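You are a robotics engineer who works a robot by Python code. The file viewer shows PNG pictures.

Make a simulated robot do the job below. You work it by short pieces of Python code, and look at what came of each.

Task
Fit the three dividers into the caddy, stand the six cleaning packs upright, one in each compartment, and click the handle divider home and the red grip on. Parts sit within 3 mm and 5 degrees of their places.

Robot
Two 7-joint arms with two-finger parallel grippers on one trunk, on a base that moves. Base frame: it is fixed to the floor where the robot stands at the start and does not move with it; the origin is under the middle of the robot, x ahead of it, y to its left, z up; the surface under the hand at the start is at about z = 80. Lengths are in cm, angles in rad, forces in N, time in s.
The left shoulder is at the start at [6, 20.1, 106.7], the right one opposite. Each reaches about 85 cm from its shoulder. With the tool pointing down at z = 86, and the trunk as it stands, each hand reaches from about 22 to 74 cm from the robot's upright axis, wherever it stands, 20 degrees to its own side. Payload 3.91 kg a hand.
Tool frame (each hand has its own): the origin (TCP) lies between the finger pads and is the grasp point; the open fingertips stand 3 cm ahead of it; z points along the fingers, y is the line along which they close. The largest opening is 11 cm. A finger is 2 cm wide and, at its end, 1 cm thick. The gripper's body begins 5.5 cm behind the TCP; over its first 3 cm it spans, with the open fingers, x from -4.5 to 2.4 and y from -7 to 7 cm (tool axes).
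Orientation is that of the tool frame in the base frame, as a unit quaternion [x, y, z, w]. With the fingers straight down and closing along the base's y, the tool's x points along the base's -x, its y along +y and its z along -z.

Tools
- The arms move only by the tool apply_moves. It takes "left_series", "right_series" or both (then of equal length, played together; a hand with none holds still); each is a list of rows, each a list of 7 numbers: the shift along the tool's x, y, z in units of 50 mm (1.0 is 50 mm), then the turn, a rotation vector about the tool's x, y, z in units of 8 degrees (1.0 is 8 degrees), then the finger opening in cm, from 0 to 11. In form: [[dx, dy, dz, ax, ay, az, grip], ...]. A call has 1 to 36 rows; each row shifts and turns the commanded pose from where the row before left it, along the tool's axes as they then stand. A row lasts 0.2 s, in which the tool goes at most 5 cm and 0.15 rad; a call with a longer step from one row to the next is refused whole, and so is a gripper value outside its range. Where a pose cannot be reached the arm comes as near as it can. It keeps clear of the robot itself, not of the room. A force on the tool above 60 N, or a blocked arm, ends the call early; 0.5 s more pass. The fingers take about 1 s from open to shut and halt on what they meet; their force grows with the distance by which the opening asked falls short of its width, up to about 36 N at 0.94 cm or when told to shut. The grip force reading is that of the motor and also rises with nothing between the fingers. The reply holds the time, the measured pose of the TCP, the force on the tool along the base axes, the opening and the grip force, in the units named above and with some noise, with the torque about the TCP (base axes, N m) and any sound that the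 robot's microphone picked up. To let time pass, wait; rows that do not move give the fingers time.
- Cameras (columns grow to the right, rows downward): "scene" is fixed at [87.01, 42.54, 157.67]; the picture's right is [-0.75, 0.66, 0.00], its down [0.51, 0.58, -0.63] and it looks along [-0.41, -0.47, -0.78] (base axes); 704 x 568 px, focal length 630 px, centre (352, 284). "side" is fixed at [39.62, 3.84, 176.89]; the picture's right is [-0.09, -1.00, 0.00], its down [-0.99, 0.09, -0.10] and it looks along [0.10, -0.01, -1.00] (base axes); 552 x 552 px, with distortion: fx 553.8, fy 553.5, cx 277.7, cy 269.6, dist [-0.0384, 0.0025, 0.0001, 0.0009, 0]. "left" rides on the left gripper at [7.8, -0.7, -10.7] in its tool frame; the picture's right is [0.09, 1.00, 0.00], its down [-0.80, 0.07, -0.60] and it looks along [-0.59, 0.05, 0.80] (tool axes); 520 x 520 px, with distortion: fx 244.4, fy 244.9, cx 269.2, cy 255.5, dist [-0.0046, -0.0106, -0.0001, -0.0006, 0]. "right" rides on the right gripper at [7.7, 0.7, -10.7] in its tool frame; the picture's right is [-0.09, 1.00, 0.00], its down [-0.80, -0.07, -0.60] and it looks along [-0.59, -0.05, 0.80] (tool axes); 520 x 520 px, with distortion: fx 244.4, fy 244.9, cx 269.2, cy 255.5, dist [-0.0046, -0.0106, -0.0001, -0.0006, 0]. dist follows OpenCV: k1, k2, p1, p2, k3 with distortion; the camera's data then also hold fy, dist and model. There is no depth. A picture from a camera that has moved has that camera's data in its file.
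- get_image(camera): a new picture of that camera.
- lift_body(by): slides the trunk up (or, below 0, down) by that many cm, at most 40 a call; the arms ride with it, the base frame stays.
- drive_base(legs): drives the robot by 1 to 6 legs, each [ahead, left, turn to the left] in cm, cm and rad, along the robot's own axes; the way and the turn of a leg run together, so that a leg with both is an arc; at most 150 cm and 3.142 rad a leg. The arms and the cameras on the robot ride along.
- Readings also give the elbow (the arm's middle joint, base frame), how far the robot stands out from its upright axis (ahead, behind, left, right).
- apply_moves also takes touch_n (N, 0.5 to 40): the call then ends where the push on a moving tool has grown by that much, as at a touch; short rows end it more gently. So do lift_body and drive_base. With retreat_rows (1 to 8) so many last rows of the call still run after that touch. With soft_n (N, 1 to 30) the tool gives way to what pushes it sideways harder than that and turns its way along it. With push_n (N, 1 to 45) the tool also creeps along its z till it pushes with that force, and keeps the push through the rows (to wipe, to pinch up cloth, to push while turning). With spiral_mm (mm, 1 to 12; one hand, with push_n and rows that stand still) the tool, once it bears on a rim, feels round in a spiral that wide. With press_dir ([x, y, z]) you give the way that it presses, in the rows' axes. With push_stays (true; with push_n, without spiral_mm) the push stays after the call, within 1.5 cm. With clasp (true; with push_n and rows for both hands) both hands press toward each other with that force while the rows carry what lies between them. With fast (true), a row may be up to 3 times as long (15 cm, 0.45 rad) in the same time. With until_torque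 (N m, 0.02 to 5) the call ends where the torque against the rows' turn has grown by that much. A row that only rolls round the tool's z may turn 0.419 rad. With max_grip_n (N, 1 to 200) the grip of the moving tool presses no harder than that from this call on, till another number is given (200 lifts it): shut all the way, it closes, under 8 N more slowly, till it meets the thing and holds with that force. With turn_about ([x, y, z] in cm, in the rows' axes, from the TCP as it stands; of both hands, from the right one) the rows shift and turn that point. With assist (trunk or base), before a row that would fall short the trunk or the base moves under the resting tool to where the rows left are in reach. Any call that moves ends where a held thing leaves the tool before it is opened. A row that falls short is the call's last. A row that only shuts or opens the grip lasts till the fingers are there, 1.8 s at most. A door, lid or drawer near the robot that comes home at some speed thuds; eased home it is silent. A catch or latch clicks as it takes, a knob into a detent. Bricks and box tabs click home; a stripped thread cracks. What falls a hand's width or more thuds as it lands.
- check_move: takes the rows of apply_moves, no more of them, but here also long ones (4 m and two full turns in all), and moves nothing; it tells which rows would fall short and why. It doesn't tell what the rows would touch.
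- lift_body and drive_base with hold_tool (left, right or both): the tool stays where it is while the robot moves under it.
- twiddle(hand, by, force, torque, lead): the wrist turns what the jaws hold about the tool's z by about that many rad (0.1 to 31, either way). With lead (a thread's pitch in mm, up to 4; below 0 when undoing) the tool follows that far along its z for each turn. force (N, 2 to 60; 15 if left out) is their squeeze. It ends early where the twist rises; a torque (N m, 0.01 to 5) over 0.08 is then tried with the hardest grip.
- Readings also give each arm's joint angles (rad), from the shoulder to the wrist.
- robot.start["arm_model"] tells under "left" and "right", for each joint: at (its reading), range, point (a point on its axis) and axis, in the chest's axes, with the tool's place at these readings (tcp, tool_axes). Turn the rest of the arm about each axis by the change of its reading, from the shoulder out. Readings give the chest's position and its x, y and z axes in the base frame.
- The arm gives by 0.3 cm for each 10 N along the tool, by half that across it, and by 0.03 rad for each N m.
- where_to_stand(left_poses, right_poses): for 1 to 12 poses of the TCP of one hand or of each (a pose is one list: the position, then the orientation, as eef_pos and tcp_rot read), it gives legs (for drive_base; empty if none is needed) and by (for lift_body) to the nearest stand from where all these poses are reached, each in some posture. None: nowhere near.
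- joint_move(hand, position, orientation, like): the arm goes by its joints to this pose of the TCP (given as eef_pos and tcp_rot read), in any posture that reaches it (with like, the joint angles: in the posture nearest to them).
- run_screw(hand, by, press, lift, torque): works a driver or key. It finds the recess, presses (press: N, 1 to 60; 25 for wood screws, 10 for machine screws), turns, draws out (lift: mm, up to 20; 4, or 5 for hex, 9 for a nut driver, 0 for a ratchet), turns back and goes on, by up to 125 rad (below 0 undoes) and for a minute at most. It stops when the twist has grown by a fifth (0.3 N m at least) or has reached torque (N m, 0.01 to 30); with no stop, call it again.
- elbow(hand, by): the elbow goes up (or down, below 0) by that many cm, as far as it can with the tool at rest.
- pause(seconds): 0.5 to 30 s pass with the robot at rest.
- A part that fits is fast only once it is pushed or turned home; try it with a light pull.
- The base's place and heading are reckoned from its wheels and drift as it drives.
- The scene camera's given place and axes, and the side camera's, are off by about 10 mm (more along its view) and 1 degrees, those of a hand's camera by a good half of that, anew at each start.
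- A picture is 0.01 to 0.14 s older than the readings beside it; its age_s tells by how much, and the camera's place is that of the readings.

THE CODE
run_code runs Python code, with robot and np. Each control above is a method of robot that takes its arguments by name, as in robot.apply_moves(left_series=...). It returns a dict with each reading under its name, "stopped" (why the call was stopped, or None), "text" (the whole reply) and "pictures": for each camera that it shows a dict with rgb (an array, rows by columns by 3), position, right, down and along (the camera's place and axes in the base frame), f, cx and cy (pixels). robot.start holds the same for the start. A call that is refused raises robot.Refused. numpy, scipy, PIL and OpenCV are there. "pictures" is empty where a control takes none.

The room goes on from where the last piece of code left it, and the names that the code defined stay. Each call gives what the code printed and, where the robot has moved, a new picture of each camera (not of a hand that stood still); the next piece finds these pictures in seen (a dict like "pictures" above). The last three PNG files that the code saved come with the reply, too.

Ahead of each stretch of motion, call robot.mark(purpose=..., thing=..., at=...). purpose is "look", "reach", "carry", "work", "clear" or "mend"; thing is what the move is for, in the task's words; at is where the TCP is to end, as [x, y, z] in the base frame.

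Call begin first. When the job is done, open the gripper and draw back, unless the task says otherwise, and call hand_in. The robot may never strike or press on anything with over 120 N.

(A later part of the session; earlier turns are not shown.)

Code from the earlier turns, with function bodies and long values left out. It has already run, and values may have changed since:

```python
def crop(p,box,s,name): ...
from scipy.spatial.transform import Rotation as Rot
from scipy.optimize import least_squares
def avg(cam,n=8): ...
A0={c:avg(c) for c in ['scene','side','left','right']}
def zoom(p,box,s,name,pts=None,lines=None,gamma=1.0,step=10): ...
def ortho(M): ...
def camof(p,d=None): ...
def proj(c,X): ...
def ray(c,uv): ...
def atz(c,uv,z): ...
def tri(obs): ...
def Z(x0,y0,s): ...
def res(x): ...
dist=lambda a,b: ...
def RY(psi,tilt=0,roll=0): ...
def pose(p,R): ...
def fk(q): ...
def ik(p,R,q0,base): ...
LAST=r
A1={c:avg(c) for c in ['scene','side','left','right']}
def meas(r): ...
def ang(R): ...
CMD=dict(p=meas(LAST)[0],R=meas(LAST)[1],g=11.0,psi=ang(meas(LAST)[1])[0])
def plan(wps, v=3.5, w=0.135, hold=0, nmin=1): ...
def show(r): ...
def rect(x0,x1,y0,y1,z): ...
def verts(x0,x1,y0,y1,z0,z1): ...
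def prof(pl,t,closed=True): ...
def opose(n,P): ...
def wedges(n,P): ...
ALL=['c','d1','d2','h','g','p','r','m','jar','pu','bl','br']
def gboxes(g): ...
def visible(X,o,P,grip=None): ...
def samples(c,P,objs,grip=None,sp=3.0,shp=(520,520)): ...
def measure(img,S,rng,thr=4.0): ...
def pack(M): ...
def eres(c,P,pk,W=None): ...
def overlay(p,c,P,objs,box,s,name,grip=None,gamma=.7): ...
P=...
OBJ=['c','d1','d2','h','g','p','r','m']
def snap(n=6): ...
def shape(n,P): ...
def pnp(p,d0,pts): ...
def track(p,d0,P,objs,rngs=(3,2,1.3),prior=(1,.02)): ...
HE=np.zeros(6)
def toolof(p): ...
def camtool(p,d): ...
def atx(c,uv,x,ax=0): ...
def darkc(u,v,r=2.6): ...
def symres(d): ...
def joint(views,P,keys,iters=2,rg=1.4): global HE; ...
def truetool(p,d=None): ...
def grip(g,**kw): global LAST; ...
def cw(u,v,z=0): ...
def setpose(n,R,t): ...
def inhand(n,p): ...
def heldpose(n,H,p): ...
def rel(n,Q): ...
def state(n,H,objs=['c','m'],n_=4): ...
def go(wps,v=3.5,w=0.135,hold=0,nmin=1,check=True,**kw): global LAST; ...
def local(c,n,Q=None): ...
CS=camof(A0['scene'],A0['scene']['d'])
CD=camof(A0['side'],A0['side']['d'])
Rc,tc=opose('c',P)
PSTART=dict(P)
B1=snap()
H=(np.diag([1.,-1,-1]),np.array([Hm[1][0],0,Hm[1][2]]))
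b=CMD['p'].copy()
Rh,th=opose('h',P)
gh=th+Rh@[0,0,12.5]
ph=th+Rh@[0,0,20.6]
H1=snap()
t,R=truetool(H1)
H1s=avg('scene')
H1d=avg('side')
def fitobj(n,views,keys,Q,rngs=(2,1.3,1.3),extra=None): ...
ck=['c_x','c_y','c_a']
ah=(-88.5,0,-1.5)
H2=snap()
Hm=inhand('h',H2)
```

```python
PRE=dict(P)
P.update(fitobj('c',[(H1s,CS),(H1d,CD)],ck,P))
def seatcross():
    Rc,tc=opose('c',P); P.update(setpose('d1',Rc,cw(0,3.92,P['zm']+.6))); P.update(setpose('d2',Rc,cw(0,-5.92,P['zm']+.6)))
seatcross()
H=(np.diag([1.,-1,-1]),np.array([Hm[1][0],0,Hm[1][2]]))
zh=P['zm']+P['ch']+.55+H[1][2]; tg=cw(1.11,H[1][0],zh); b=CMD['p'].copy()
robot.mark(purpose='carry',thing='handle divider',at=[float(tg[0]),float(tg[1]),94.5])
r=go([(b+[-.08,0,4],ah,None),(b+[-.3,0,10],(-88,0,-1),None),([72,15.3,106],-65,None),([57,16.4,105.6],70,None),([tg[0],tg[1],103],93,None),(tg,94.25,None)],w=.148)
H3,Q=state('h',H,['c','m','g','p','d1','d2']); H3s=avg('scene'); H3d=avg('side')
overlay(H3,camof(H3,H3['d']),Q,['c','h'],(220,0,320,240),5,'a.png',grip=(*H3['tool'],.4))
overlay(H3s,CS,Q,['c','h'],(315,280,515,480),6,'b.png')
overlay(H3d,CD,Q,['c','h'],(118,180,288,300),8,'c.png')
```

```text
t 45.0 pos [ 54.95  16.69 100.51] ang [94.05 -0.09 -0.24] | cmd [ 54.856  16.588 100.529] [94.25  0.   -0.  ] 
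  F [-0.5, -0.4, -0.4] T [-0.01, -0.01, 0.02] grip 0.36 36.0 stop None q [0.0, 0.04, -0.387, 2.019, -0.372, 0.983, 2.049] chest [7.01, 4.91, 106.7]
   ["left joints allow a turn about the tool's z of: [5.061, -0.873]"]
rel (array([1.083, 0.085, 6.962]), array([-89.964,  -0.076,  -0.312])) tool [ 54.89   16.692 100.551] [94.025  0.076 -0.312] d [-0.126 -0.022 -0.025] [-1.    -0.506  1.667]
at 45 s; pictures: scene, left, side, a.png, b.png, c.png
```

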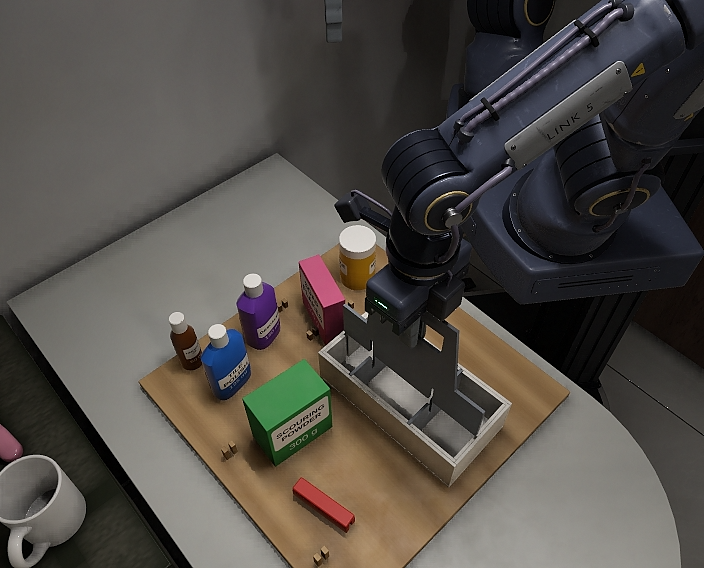

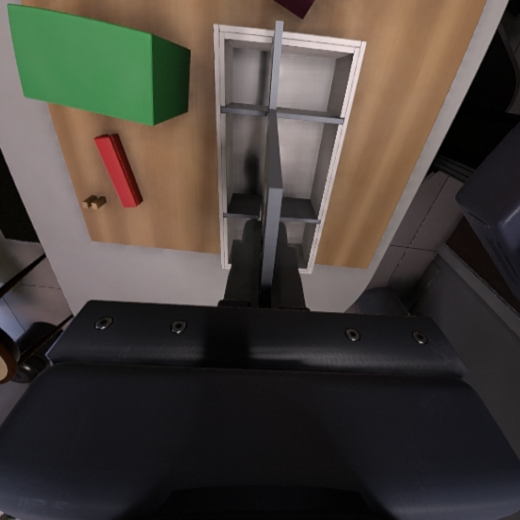

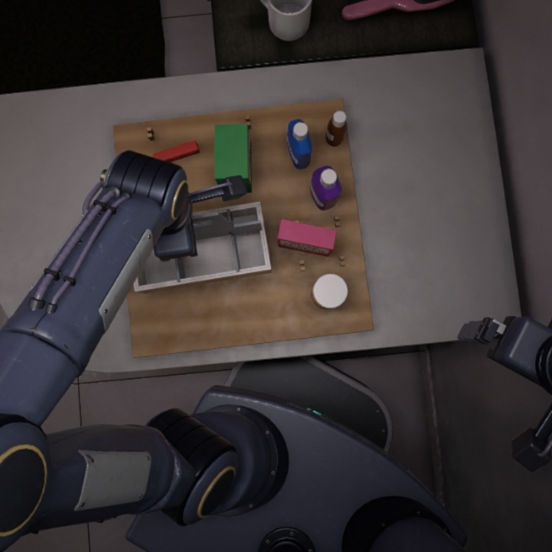

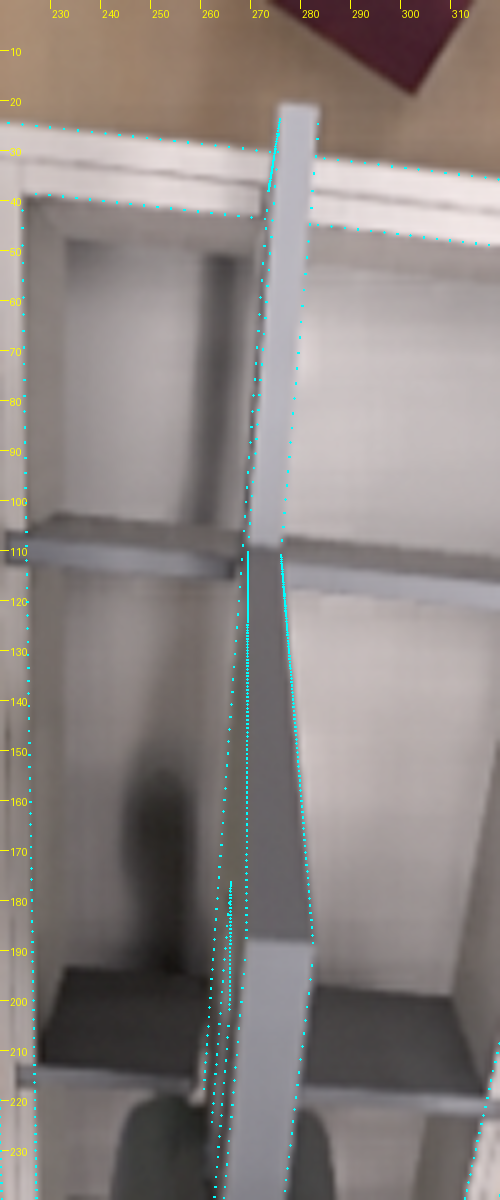

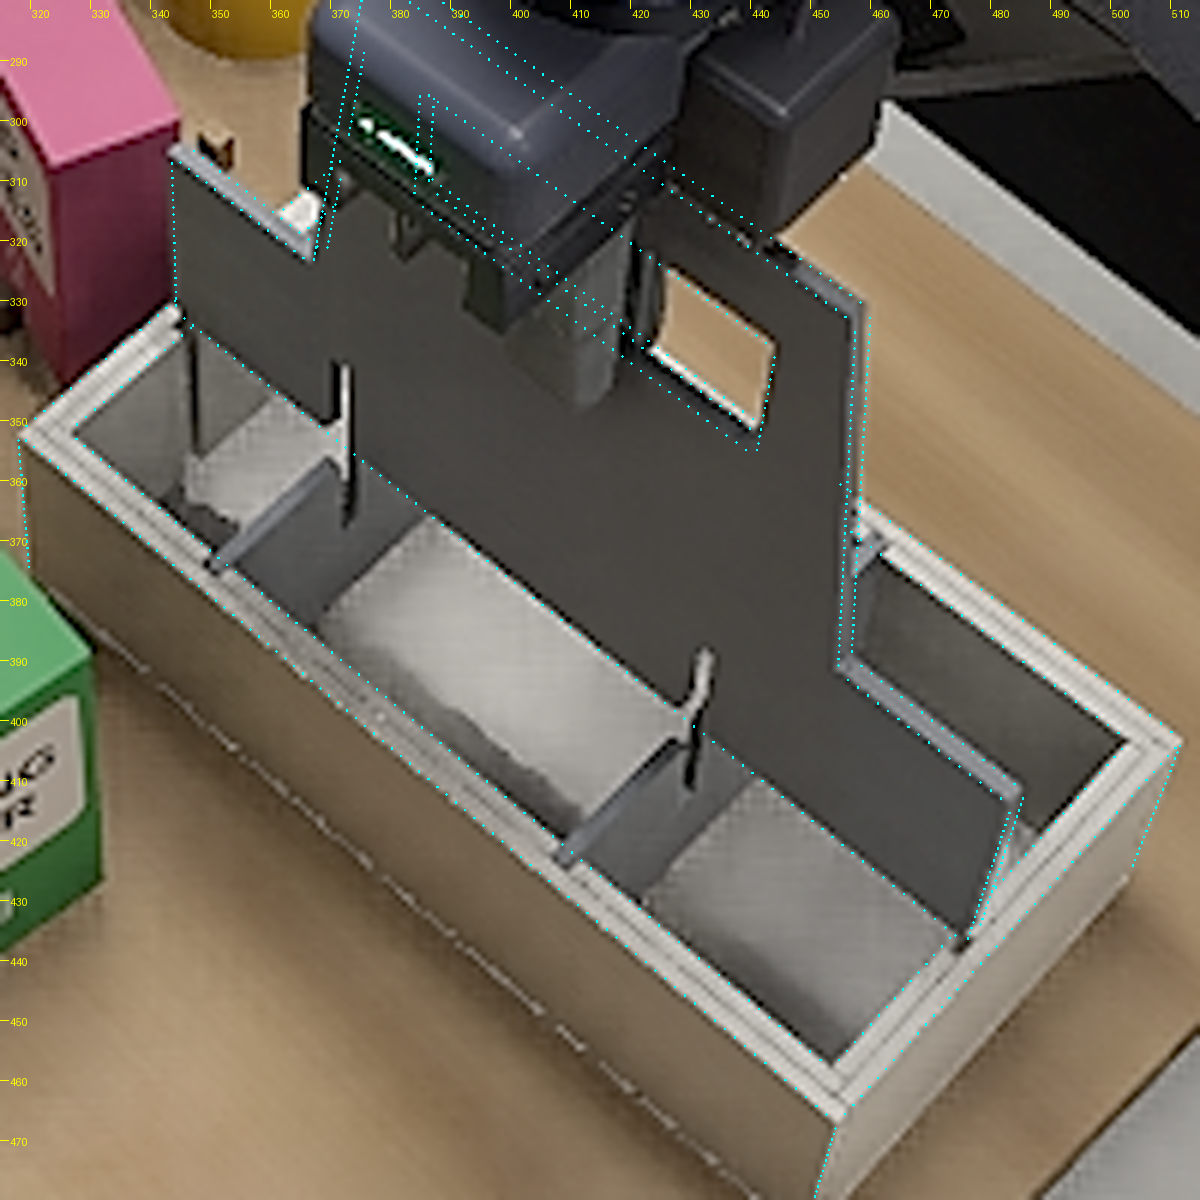

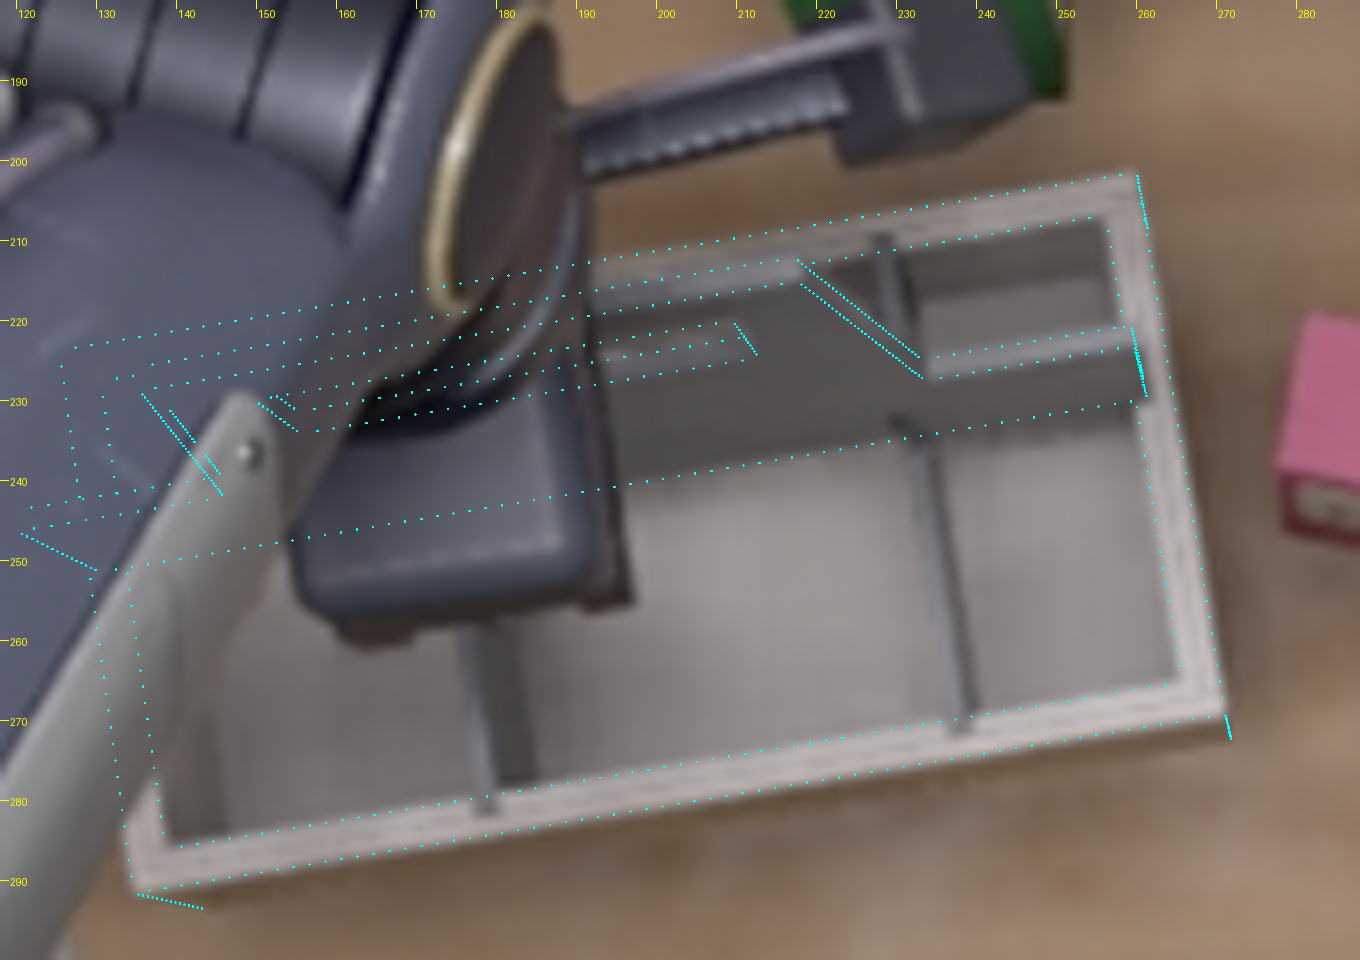

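```python
tt=truetool(H3)
for q in (H3s,H3d): q['tool']=tt; q['g']=.4
H3d['mask']=lambda u,v:u<198
hk=['h_x','h_y','h_z','h_a','h_p','h_r']
F=fitobj('h',[(H3,camof(H3,H3['d'])),(H3s,CS),(H3d,CD)],hk,Q); print(rel('h',{**Q,**F}))
F2=fitobj('h',[(H3s,CS),(H3d,CD)],hk,Q); print(rel('h',{**Q,**F2}))
cl=local(camof(H3,H3['d']),'c'); print(atz(cl,(279.6,20.8),6.96+5.78))
```

```text
(array([ 1.084, -0.028,  7.033]), array([-89.849,  -0.201,  -0.302]))
(array([ 1.082, -0.031,  7.017]), array([-89.84 ,  -0.15 ,  -0.258]))
[  1.154 -10.912  12.74 ]
at 45 s; pictures: none, as the robot has not moved
```

```python
t,R=truetool(H3); Ro,to=opose('h',{**Q,**F}); H=(R.T@Ro,R.T@(to-t))
b=CMD['p']+[.02,.02,0]
r=go([(b+[0,0,-.35],94.05,None),(b+[0,0,-5.2],94.05,None)],v=.45,touch_n=4)
H4,Q=state('h',H,['c','d1','d2'])
if not r['stopped']:
    r=go([(b+[0,0,-6.45],94.05,None)],v=.1,touch_n=3)
    H5,Q=state('h',H,['c','d1','d2'])
```

```text
t 48.2 pos [55.01 16.78 95.35] ang [94.05 -0.09 -0.24] | cmd [54.876 16.608 95.329] [94.05  0.   -0.  ] 
  F [-0.7, 0.2, -0.8] T [0.0, 0.02, -0.05] grip 0.36 35.8 stop None q [0.052, 0.159, -0.417, 2.086, -0.353, 0.785, 2.018] chest [7.02, 4.9, 106.7]
   ["left joints allow a turn about the tool's z of: [5.061, -1.047]"]
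rel (array([ 1.099, -0.06 ,  1.8  ]), array([-89.85 ,  -0.25 ,  -0.241])) tool [54.893 16.671 95.317] [94.024  0.124 -0.251] d [ 0.082 -0.101  0.099] [-0.368  0.621 -0.201]
t 52.0 pos [54.75 16.57 94.24] ang [94.134  0.    -0.   ] | cmd [54.876 16.608 94.24 ] [94.05  0.   -0.  ] 
  F [1.4, 0.4, 0.0] T [-0.01, -0.02, -0.03] grip 0.36 36.1 stop stopped in row 15 (left hand): the force on the tool changed by as much as was asked; the commanded pose now lies on the row's line, as far along as the tool got q [0.061, 0.183, -0.422, 2.101, -0.353, 0.742, 2.016] chest [7.02, 4.9, 106.7]
   ["left joints allow a turn about the tool's z of: [5.236, -1.047]", "stopped in row 15 (left hand): the force on the tool changed by as much as was asked; the commanded pose now lies on the row's line, as far along as the tool got"]
rel (array([ 1.049, -0.037,  0.73 ]), array([-89.87 ,  -0.136,  -0.06 ])) tool [54.804 16.662 94.248] [94.005  0.01  -0.069] d [0.042 0.045 0.073] [-0.15   0.218  1.509]
at 52 s; pictures: scene, left, side
```

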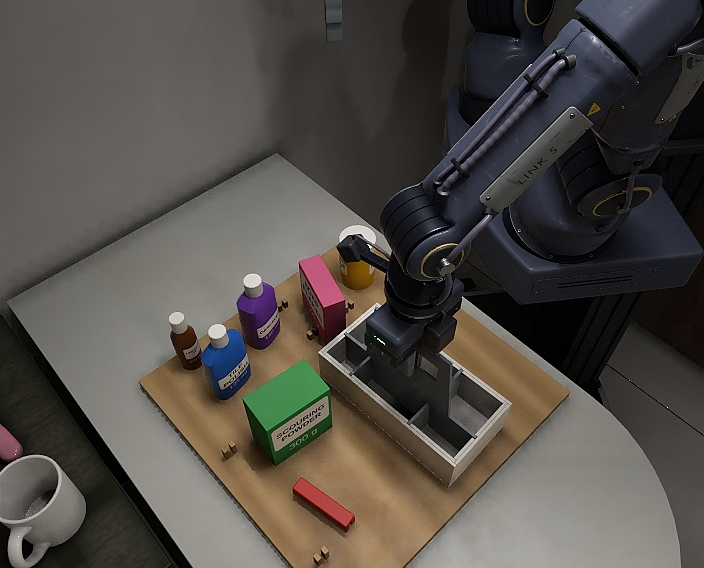

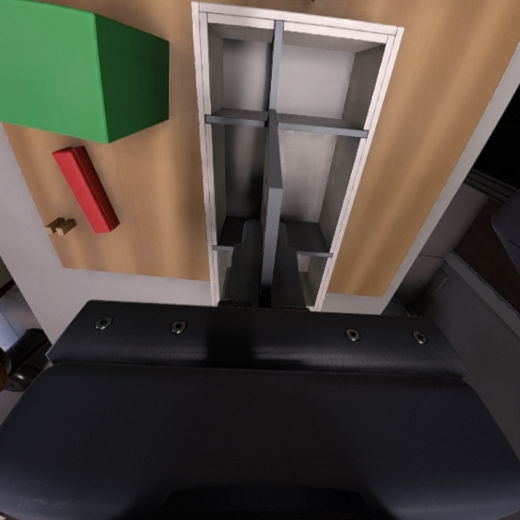

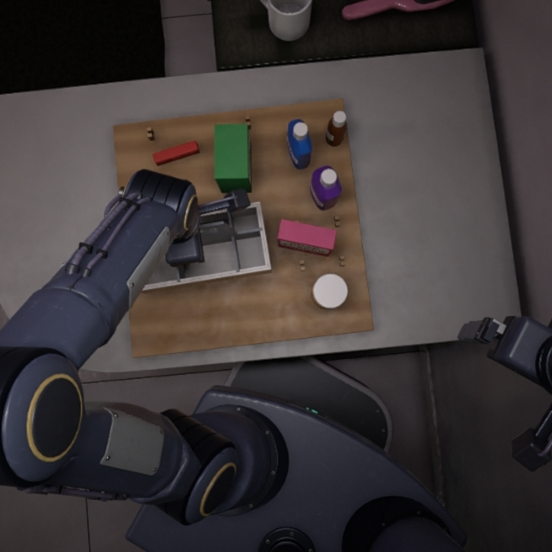

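```python
P.update({k:Q[k] for k in hk})
def intool(c,tR): return dict(c,R=tR[1].T@c['R'],t=tR[1].T@(c['t']-tR[0]))
T0=truetool(A0['left']); cs,cd=intool(CS,T0),intool(CD,T0); za=Z(470,120,5); zb=Z(0,240,5)
print('box bottom',atx(cs,za(358,638),-4.5),atx(cs,za(233,555),-4.5),'top',atx(cs,za(402,500),-4.4))
print('side box',atx(cd,zb(598,138),-4.5),atx(cd,zb(553,117),-4.5))
print('rail',atz(cd,zb(780,208),-5.5),atz(cd,zb(793,406),-5.5),atz(cs,za(605,714),-5.5))
print('body',tri([(cs,za(180,228)),(cd,zb(725,197))]))
T1=truetool(A1['left']); cs1=intool(CS,T1)
for uv in [(381,108),(362,93),(395,85),(376,70),(328,99)]: print('cam',atx(cs1,uv,-.7,1))
# bottle silhouettes: superellipse prisms
def bot_sil(c,x,y,a,A,B,e,zs):
    th=np.linspace(0,2*np.pi,360,endpoint=False); L=np.stack([A*np.sign(np.cos(th))*np.abs(np.cos(th))**(2/e),B*np.sign(np.sin(th))*np.abs(np.sin(th))**(2/e)],1)
    ca,sa=np.cos(np.radians(a)),np.sin(np.radians(a)); W=L@np.array([[ca,sa],[-sa,ca]])+[x,y]
    return [proj(c,np.c_[W,np.full(len(W),z)]) for z in zs]
BT=dict(pu=[20,2.69,1.99,3],bl=[12,2.99,1.58,3],br=[0,1.58,1.58,2],jar=[0,2.69,2.69,2])
def botlines(c,Q=None):
    Q=Q or P; L=[]
    for n,b in BT.items():
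        if ((np.array([Q[n+'_x'],Q[n+'_y'],90])-c['t'])@c['R'])[2]<6: continue
        z0=P['zm']+Q.get(n+'_z',0); s=bot_sil(c,Q[n+'_x'],Q[n+'_y'],*b,[z0,z0+dict(pu=8.3,bl=8.3,br=6.7,jar=8.95)[n]])
        L+=[list(map(tuple,q)) for q in s]
    return L
zoom(A0['side'],(280,105,352,215),11,'a.png',gamma=.6,lines=botlines(CD))
zoom(H3s,(160,265,290,405),8,'b.png',gamma=.6,lines=botlines(CS))
zoom(B1,(0,100,250,310),5,'c.png',gamma=.6,lines=botlines(camof(B1,B1['d'])))
```

```text
box bottom [-4.5    1.552 -6.007] [-4.5   -1.325 -5.973] top [-4.4    1.468 -9.433]
side box [-4.5   -1.045 -3.973] [-4.5   -1.283 -8.163]
rail [-2.273 -5.613 -5.5  ] [ 2.301 -5.59  -5.5  ] [-2.248  5.49  -5.5  ]
body [-2.16  -5.44  -9.942]
cam [  8.999  -0.7   -10.167]
cam [  7.044  -0.7   -12.116]
cam [ 10.329  -0.7   -12.71 ]
cam [  8.396  -0.7   -14.538]
cam [  3.645  -0.7   -11.758]
at 52 s; pictures: a.png, b.png, c.png
```

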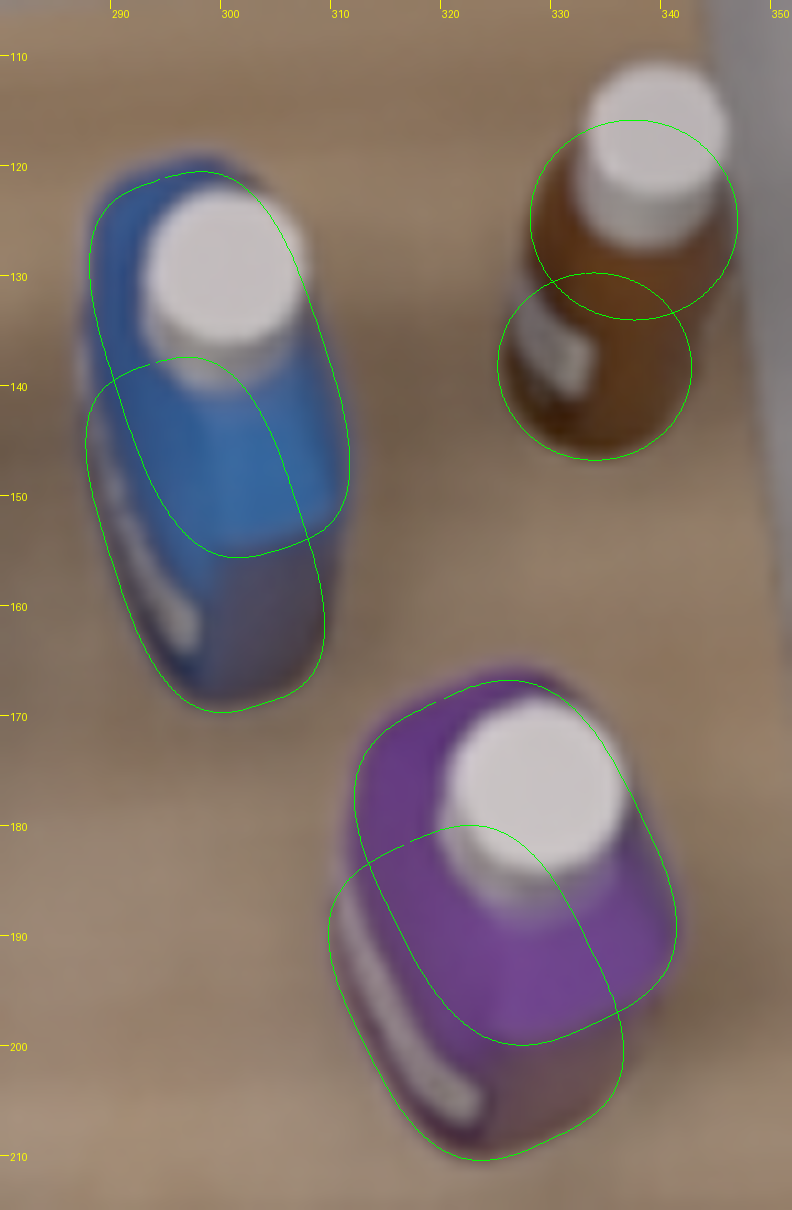

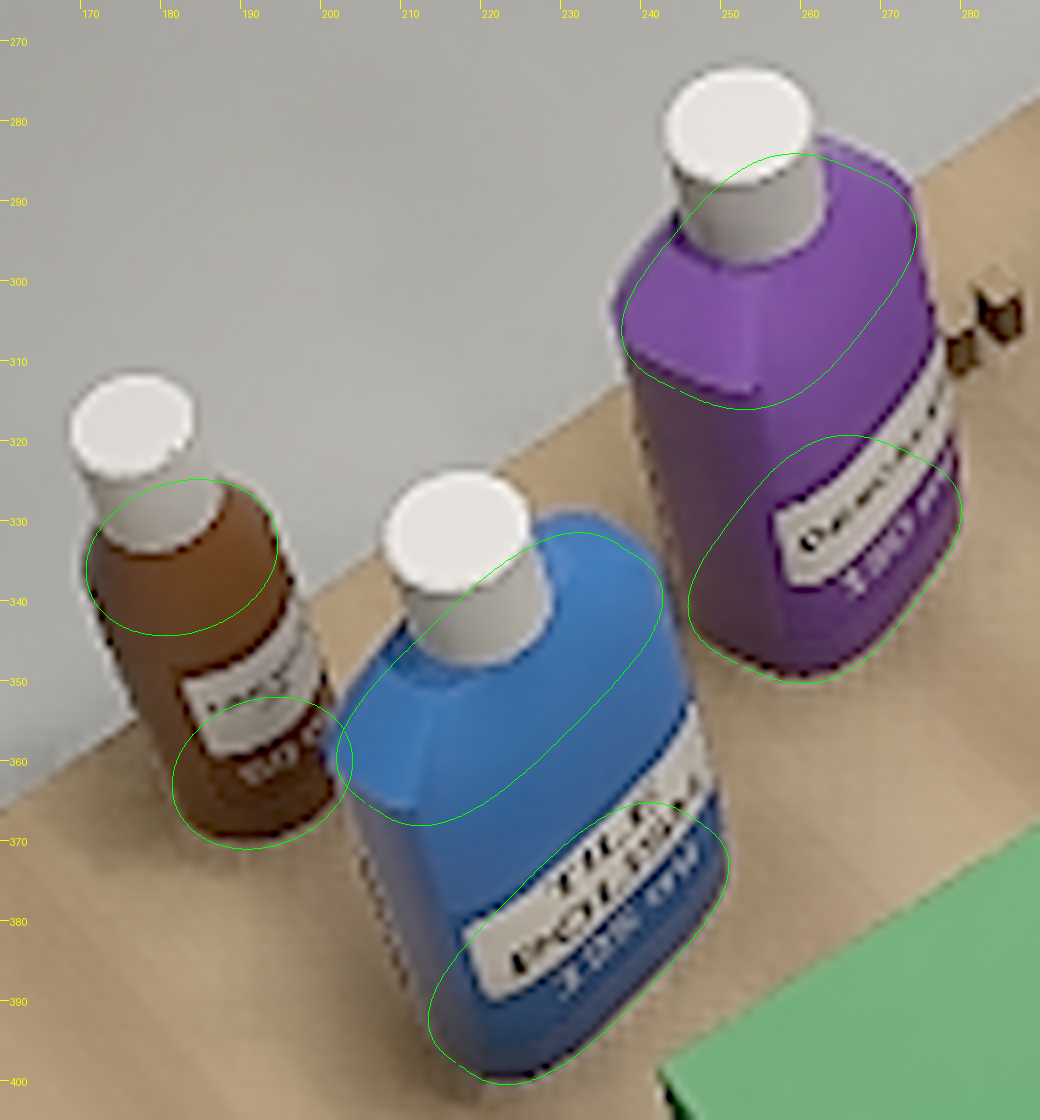

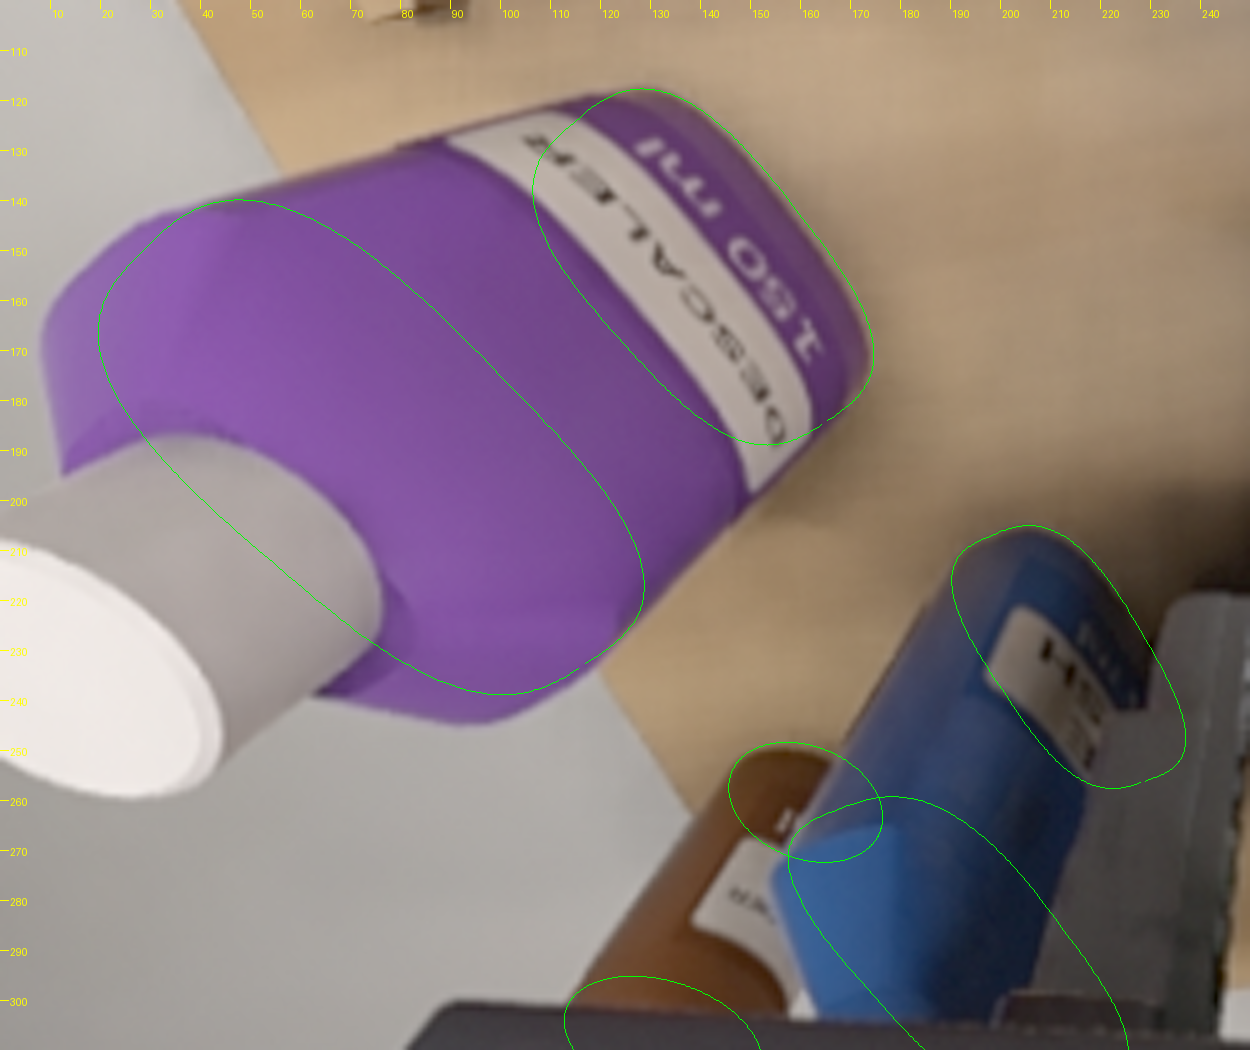

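```python
def gpts(g):
    w=g/2; B=[(-1,1,w,w+1,0,3),(-1,1,-w-1,-w,0,3),(-1,1,w,w+1.5,-7.5,.3),(-1,1,-w-1.5,-w,-7.5,.3),(-2.4,2.4,-5.7,5.7,-10,-5.5),(-4.5,-2.3,-1.6,1.6,-9.5,-5.9),(-3.8,3.8,-3.8,3.8,-14,-10),(3.8,10.4,-2,1,-14,-10)]
    out=[]
    for b in B:
        ax=[np.linspace(b[2*i],b[2*i+1],int((b[2*i+1]-b[2*i])/.35)+2) for i in range(3)]; G=np.stack(np.meshgrid(*ax,indexing='ij'),-1); m=np.ones(G.shape[:3],bool); m[1:-1,1:-1,1:-1]=False; out.append(G[m])
    return np.concatenate(out)
CAP=dict(pu=1.24,bl=1.13,br=1.0,jar=2.78)
def sdf(n,Q,X):
    R,t=opose(n,Q); L=(X-t)@R; ds=[]
    def bx(b):
        b=np.array(b,float).reshape(3,2); q=np.abs(L-b.mean(1))-(b[:,1]-b[:,0])/2; return np.linalg.norm(np.maximum(q,0),axis=1)+np.minimum(q.max(1),0)
    def cy(r,h):
        q=np.stack([np.hypot(L[:,0],L[:,1])-r,np.abs(L[:,2]-h/2)-h/2],1); return np.linalg.norm(np.maximum(q,0),axis=1)+np.minimum(q.max(1),0)
    if n in CAP:
        ds=[cy(CAP[n],Q[n+'H'])]
        if n in('pu','bl'): ds.append(bx((-BT[n][1],BT[n][1],-BT[n][2],BT[n][2],0,9.9)))
        if n=='br': ds.append(cy(1.58,8))
    else: ds=[bx(b) for b in shape(n,Q)[1]]+([bx((-6.83,6.83,-.2,.2,0,8)),bx((-6.56,6.56,-.2,.2,0,11)),bx((-6.22,6.22,-.2,.2,0,14)),bx((-5.88,5.88,-.2,.2,0,16.2))] if n=='h' else [])
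    return np.min(ds,0)
SOL=[n for n in ALL if n!='m']
for n in BT: P[n+'_a']=BT[n][0]
def opts(n):
    a,b,h=(P[n+'a'],P[n+'b'],P[n+'h']) if n in 'gpr' else (BT[n][1],BT[n][2],8.9)
    G=np.stack(np.meshgrid(np.linspace(-a,a,13),np.linspace(-b,b,11),np.linspace(0,h,12),indexing='ij'),-1).reshape(-1,3)
    if n in BT: G=G[(np.abs(G[:,0]/a)**BT[n][3]+np.abs(G[:,1]/b)**BT[n][3])<=1.001]
    return G
def clear(p,R,g,skip=(),Q=None):
    X=gpts(g)@R.T+p; d={n:round(float(sdf(n,Q or P,X).min()),2) for n in SOL if n not in skip}; return {k:v for k,v in d.items() if v<2.5}
def pathclear(wps,held=None,skip=(),**kw):
    rows,_=plan(wps,**kw); p,R=CMD['p'].copy(),CMD['R'].copy(); best={}
    for i,row in enumerate(rows):
        dp=R@np.array(row[:3])*5; dR=Rot.from_rotvec(np.radians(np.array(row[3:6])*4)).as_matrix()
        for _ in range(2):
            p=p+dp/2; R=R@dR; X=gpts(max(row[6],LAST['left_grip_width']) if held else row[6])@R.T+p
            for n in SOL:
                if n in skip or (held and n==held[0]): continue
                best[n]=min(best.get(n,(9,0)),(round(float(sdf(n,P,X).min()),2),i))
                if held:
                    Y=(opts(held[0])@held[1][0].T+held[1][1])@R.T+p; best['held-'+n]=min(best.get('held-'+n,(9,0)),(round(float(sdf(n,P,Y).min()),2),i))
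    print(len(rows),'rows; clearance',{k:v for k,v in best.items() if v[0]<2}); return min(v[0] for v in best.values())
ag=(P['g_a']+90,-12,0); Rg=RY(*ag); gp=np.array([P['g_x'],P['g_y'],P['zm']+P['gh']-1.35])-1.6*Rg[:,2]
print(gp,clear(gp,Rg,10.3))
Rp=RY(P['c_a'],-12); print(clear(cw(-2.01,-1,P['zm']+.6+P['gh']-1.35)-1.6*Rp[:,2],Rp,10))
b=CMD['p'].copy()
robot.mark(purpose='clear',thing='handle divider',at=[float(b[0]),float(b[1]),102])
grip(2.0)
wp=[([b[0],b[1],101.2],94.05,6),([60,14,103.3],(91,-5),10.3),([66.8,9,102.5],(87,-11),10.3),(gp-7*Rg[:,2],ag,10.3),(gp,ag,10.3)]
assert pathclear(wp,v=3)>.3
robot.mark(purpose='reach',thing='scouring powder pack',at=list(map(float,gp)))
r=go(wp,v=3)
G1=snap(); G1['d']=track(G1,HE,P,['c','m','g','p','r'],prior=(.1,.003)); t,R=truetool(G1); print(t,ang(R)); print(inhand('g',G1))
G1s=avg('scene'); G1d=avg('side')
```

```text
[68.095  9.168 91.13 ] {'c': 2.05, 'g': 0.66}
{'d1': 1.24, 'd2': 1.24, 'h': 0.53}
t 52.8 pos [54.73 16.58 94.24] ang [93.81  -0.084 -0.078] | cmd [54.876 16.608 94.24 ] [94.05  0.   -0.  ] 
  F [-0.2, 0.2, 0.4] T [-0.01, -0.04, -0.02] grip 1.96 0.1 stop None q [0.063, 0.183, -0.422, 2.101, -0.353, 0.742, 2.011] chest [7.01, 4.9, 106.7]
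   ['left_mean force: [0.0, -0.31, 0.12]', "left joints allow a turn about the tool's z of: [5.236, -1.047]"]
13 rows; clearance {'h': (0.96, 0), 'g': (0.61, 11)}
t 55.8 pos [68.08  9.02 91.04] ang [ 85.586 -12.013  -0.139] | cmd [68.095  9.168 91.13 ] [ 85.784 -12.     -0.   ] 
  F [0.3, 0.0, -0.3] T [0.02, 0.02, 0.03] grip 10.3 0.0 stop None q [0.021, 0.663, -0.349, 1.55, -0.407, 0.946, 2.058] chest [7.06, 4.86, 106.71]
   ["left joints allow a turn about the tool's z of: [5.411, -1.92]"]
[68.129  8.912 91.081] [ 85.439 -11.984  -0.176]
(array([[-0.006, -0.978, -0.208],
       [-1.   ,  0.005,  0.003],
       [-0.002,  0.208, -0.978]]), array([ 1.528,  0.025, 10.016]))
at 56 s; pictures: scene, left, side
```

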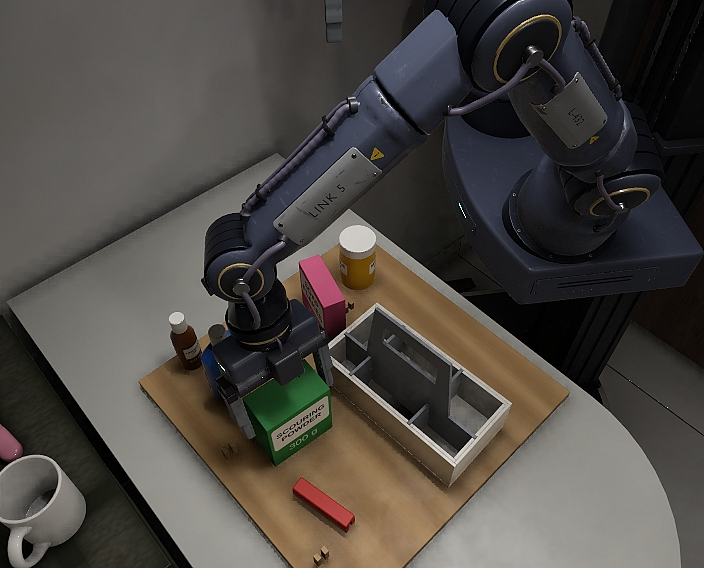

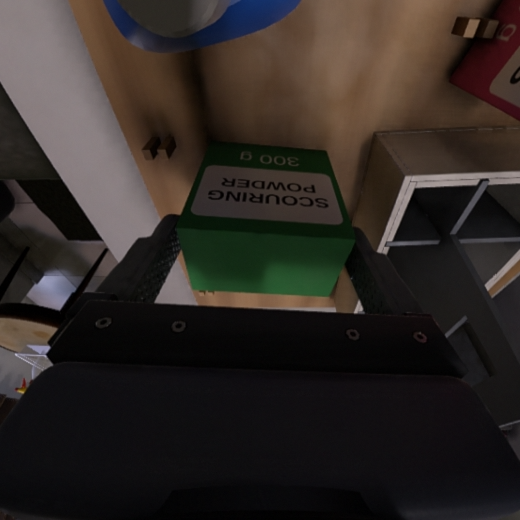

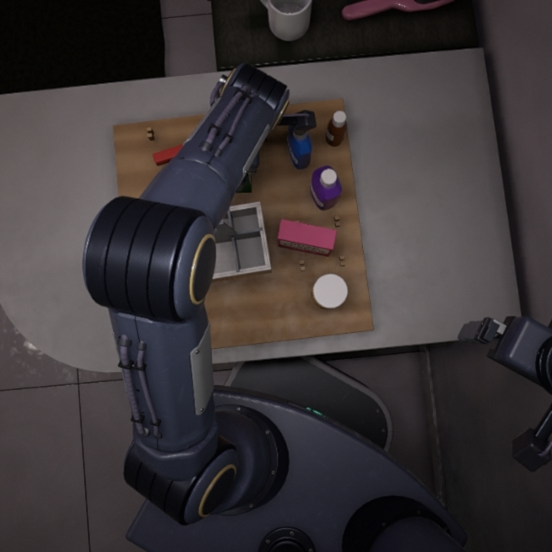

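```python
G1d['mask']=lambda u,v:u<228
print(fitobj('c',[(G1s,CS),(G1d,CD)],ck,P)); P.update(fitobj('c',[(G1s,CS),(G1d,CD)],ck,P)); seatcross()
F=fitobj('h',[(G1s,CS),(G1d,CD),(G1,camof(G1,G1['d']))],hk,P); print(rel('h',{**P,**F})); P.update(F)
grip(0,max_grip_n=20)
G2=snap(); G2['d']=track(G2,HE,P,['c','m','p'],prior=(.1,.003))
Fg=fitobj('g',[(G2,camof(G2,G2['d']))],['g_x','g_y','g_a'],P); print(Fg); P.update(Fg)
H=inhand('g',G2); print(H)
def toolfor(H,u,v,zb,yaw,psi_near):
    Ro=Rot.from_euler('z',P['c_a']+yaw,degrees=True).as_matrix(); R=Ro@H[0].T; a=ang(R); a[0]+=360*round((psi_near-a[0])/360)
    return cw(u,v,P['zm']+zb)-R@H[1],a
tg,a=toolfor(H,-2.03,-1,7.1,-90,4); print(tg,a)
b=CMD['p'].copy()
wp=[(b+[0,0,6],ag,None),([66.5,10,108.5],(66,-12),None),([58,13.5,111],(28,-12),None),(tg+[-.5,0,11.3],a+[2,0,0],None),(tg+[-.4,0,5],a,None),(tg,a,None)]
mc=pathclear(wp,held=('g',H))
```

```text
{'c_x': 53.739832621822266, 'c_y': 16.585755140657977, 'c_a': 4.005533227321259}
(array([1.091, 0.007, 0.748]), array([-90.238,  -0.086,  -0.078]))
t 57.0 pos [68.05  9.05 91.07] ang [ 85.493 -11.937  -0.227] | cmd [68.095  9.168 91.13 ] [ 85.784 -12.     -0.   ] 
  F [0.1, 0.4, 2.6] T [-0.01, -0.12, -0.03] grip 8.99 17.7 stop None q [0.021, 0.663, -0.349, 1.55, -0.407, 0.949, 2.056] chest [7.05, 4.86, 106.71]
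   ['left_mean force: [-0.14, -0.3, 0.07]', "left joints allow a turn about the tool's z of: [5.411, -1.92]"]
{'g_x': 68.15909981795257, 'g_y': 9.534772078609944, 'g_a': -3.6290001384375987}
(array([[-0.014, -0.979, -0.205],
       [-1.   ,  0.014,  0.003],
       [-0.   ,  0.205, -0.979]]), array([ 1.526, -0.032, 10.097]))
[51.21  15.414 98.262] [  3.17  -11.828  -0.184]
19 rows; clearance {'held-c': (0.74, 18), 'held-d1': (0.76, 18), 'held-d2': (0.76, 18), 'h': (1.86, 18), 'held-h': (0.22, 18)}
at 57 s; pictures: scene, left, side
```

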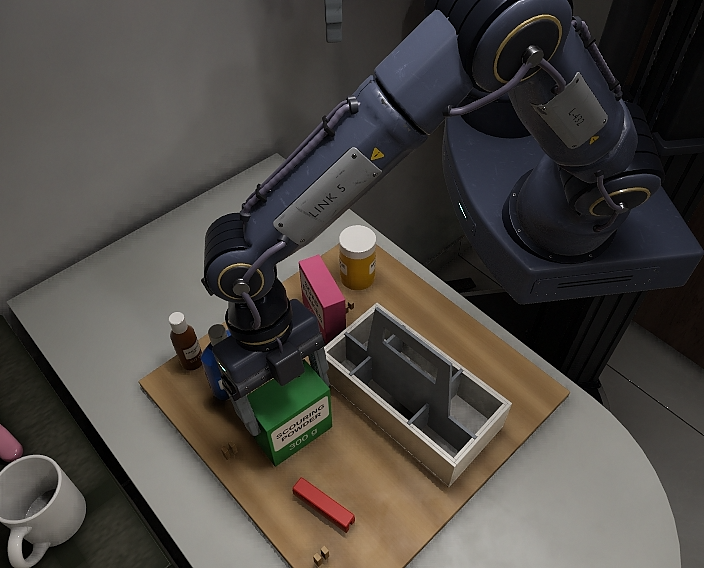

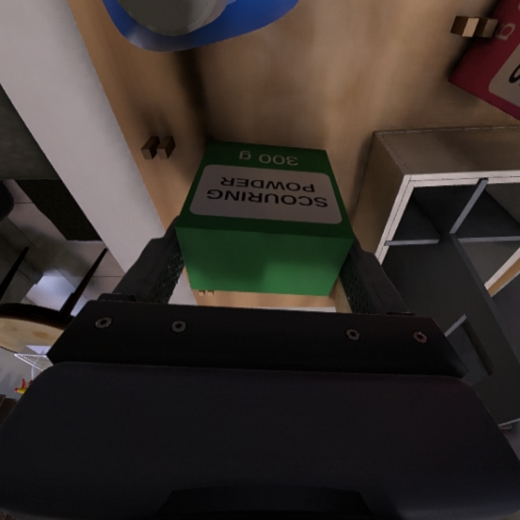

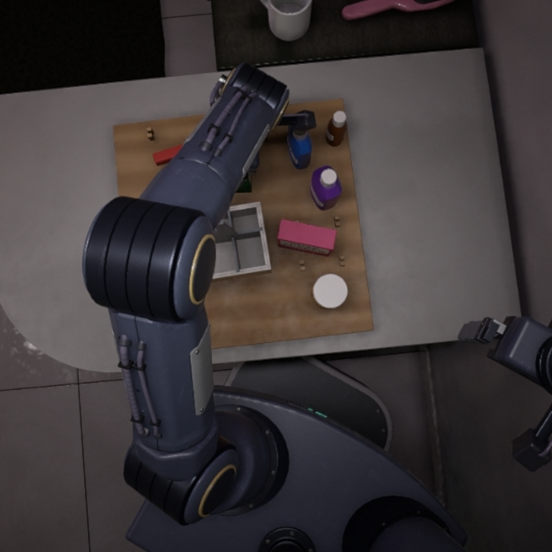

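```python
a=np.array([3.7,-11.9,0])
wp=[(b+[0,0,6],ag,None),([66.5,10,108.5],(66,-12),None),([58,13.5,111],(28,-12),None),(tg+[-1,0,11.6],a+[2,0,0],None),(tg+[-1,0,5],a,None),(tg+[-.1,0,0],a,None)]
pathclear(wp,held=('g',H),v=3)
robot.mark(purpose='carry',thing='scouring powder pack',at=[float(tg[0]),float(tg[1]),91.7])
r=go(wp,v=3)
def hover(n,H,objs=['c','m','d1','d2'],fit=True,sidemask=None):
    p,Q=state(n,H,objs); s=avg('scene',4); d=avg('side',4); tt=truetool(p)
    for q in(s,d): q['tool']=tt; q['g']=p['g']
    if fit:
        ks=[n+k for k in('_x','_y','_z','_a','_p','_r')]
        Q.update(fitobj(n,[(p,camof(p,p['d'])),(s,CS),(d,CD)],ks,Q)); print('fit',rel(n,Q))
        Ro,to=opose(n,Q); H=(tt[1].T@Ro,tt[1].T@(to-tt[0]))
        overlay(p,camof(p,p['d']),Q,['c',n,'d1','d2'],(0,0,520,320),2.6,'a.png',grip=(*tt,p['g']))
        overlay(s,CS,Q,['c',n,'h'],(315,280,515,480),5,'b.png',grip=(*tt,p['g']))
    return p,Q,H,s,d
G3,Q,H,_,_=hover('g',H)
```

```text
20 rows; clearance {'held-c': (0.7, 19), 'held-d1': (0.75, 19), 'held-d2': (0.76, 19), 'held-h': (0.26, 19)}
t 61.5 pos [50.98 15.51 98.05] ang [  3.459 -11.832   0.013] | cmd [51.11  15.414 98.262] [  3.7 -11.9  -0. ] 
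  F [0.0, -0.3, -3.2] T [-0.03, 0.0, -0.03] grip 8.99 18.0 stop None q [-0.087, -0.087, -0.356, 2.314, -0.688, 0.726, 0.84] chest [7.01, 4.91, 106.7]
   ["left joints allow a turn about the tool's z of: [3.84, -2.094]"]
rel (array([-2.302, -0.911,  6.935]), array([-89.915,  -0.151,  -0.25 ])) tool [50.975 15.513 98.1  ] [  3.287 -11.58   -0.026] d [ 0.034 -0.031  0.003] [1.493 0.417 0.563]
fit (array([-2.338, -0.924,  7.005]), array([-90.426,  -0.245,  -0.461]))
at 61 s; pictures: scene, left, side, a.png, b.png
```

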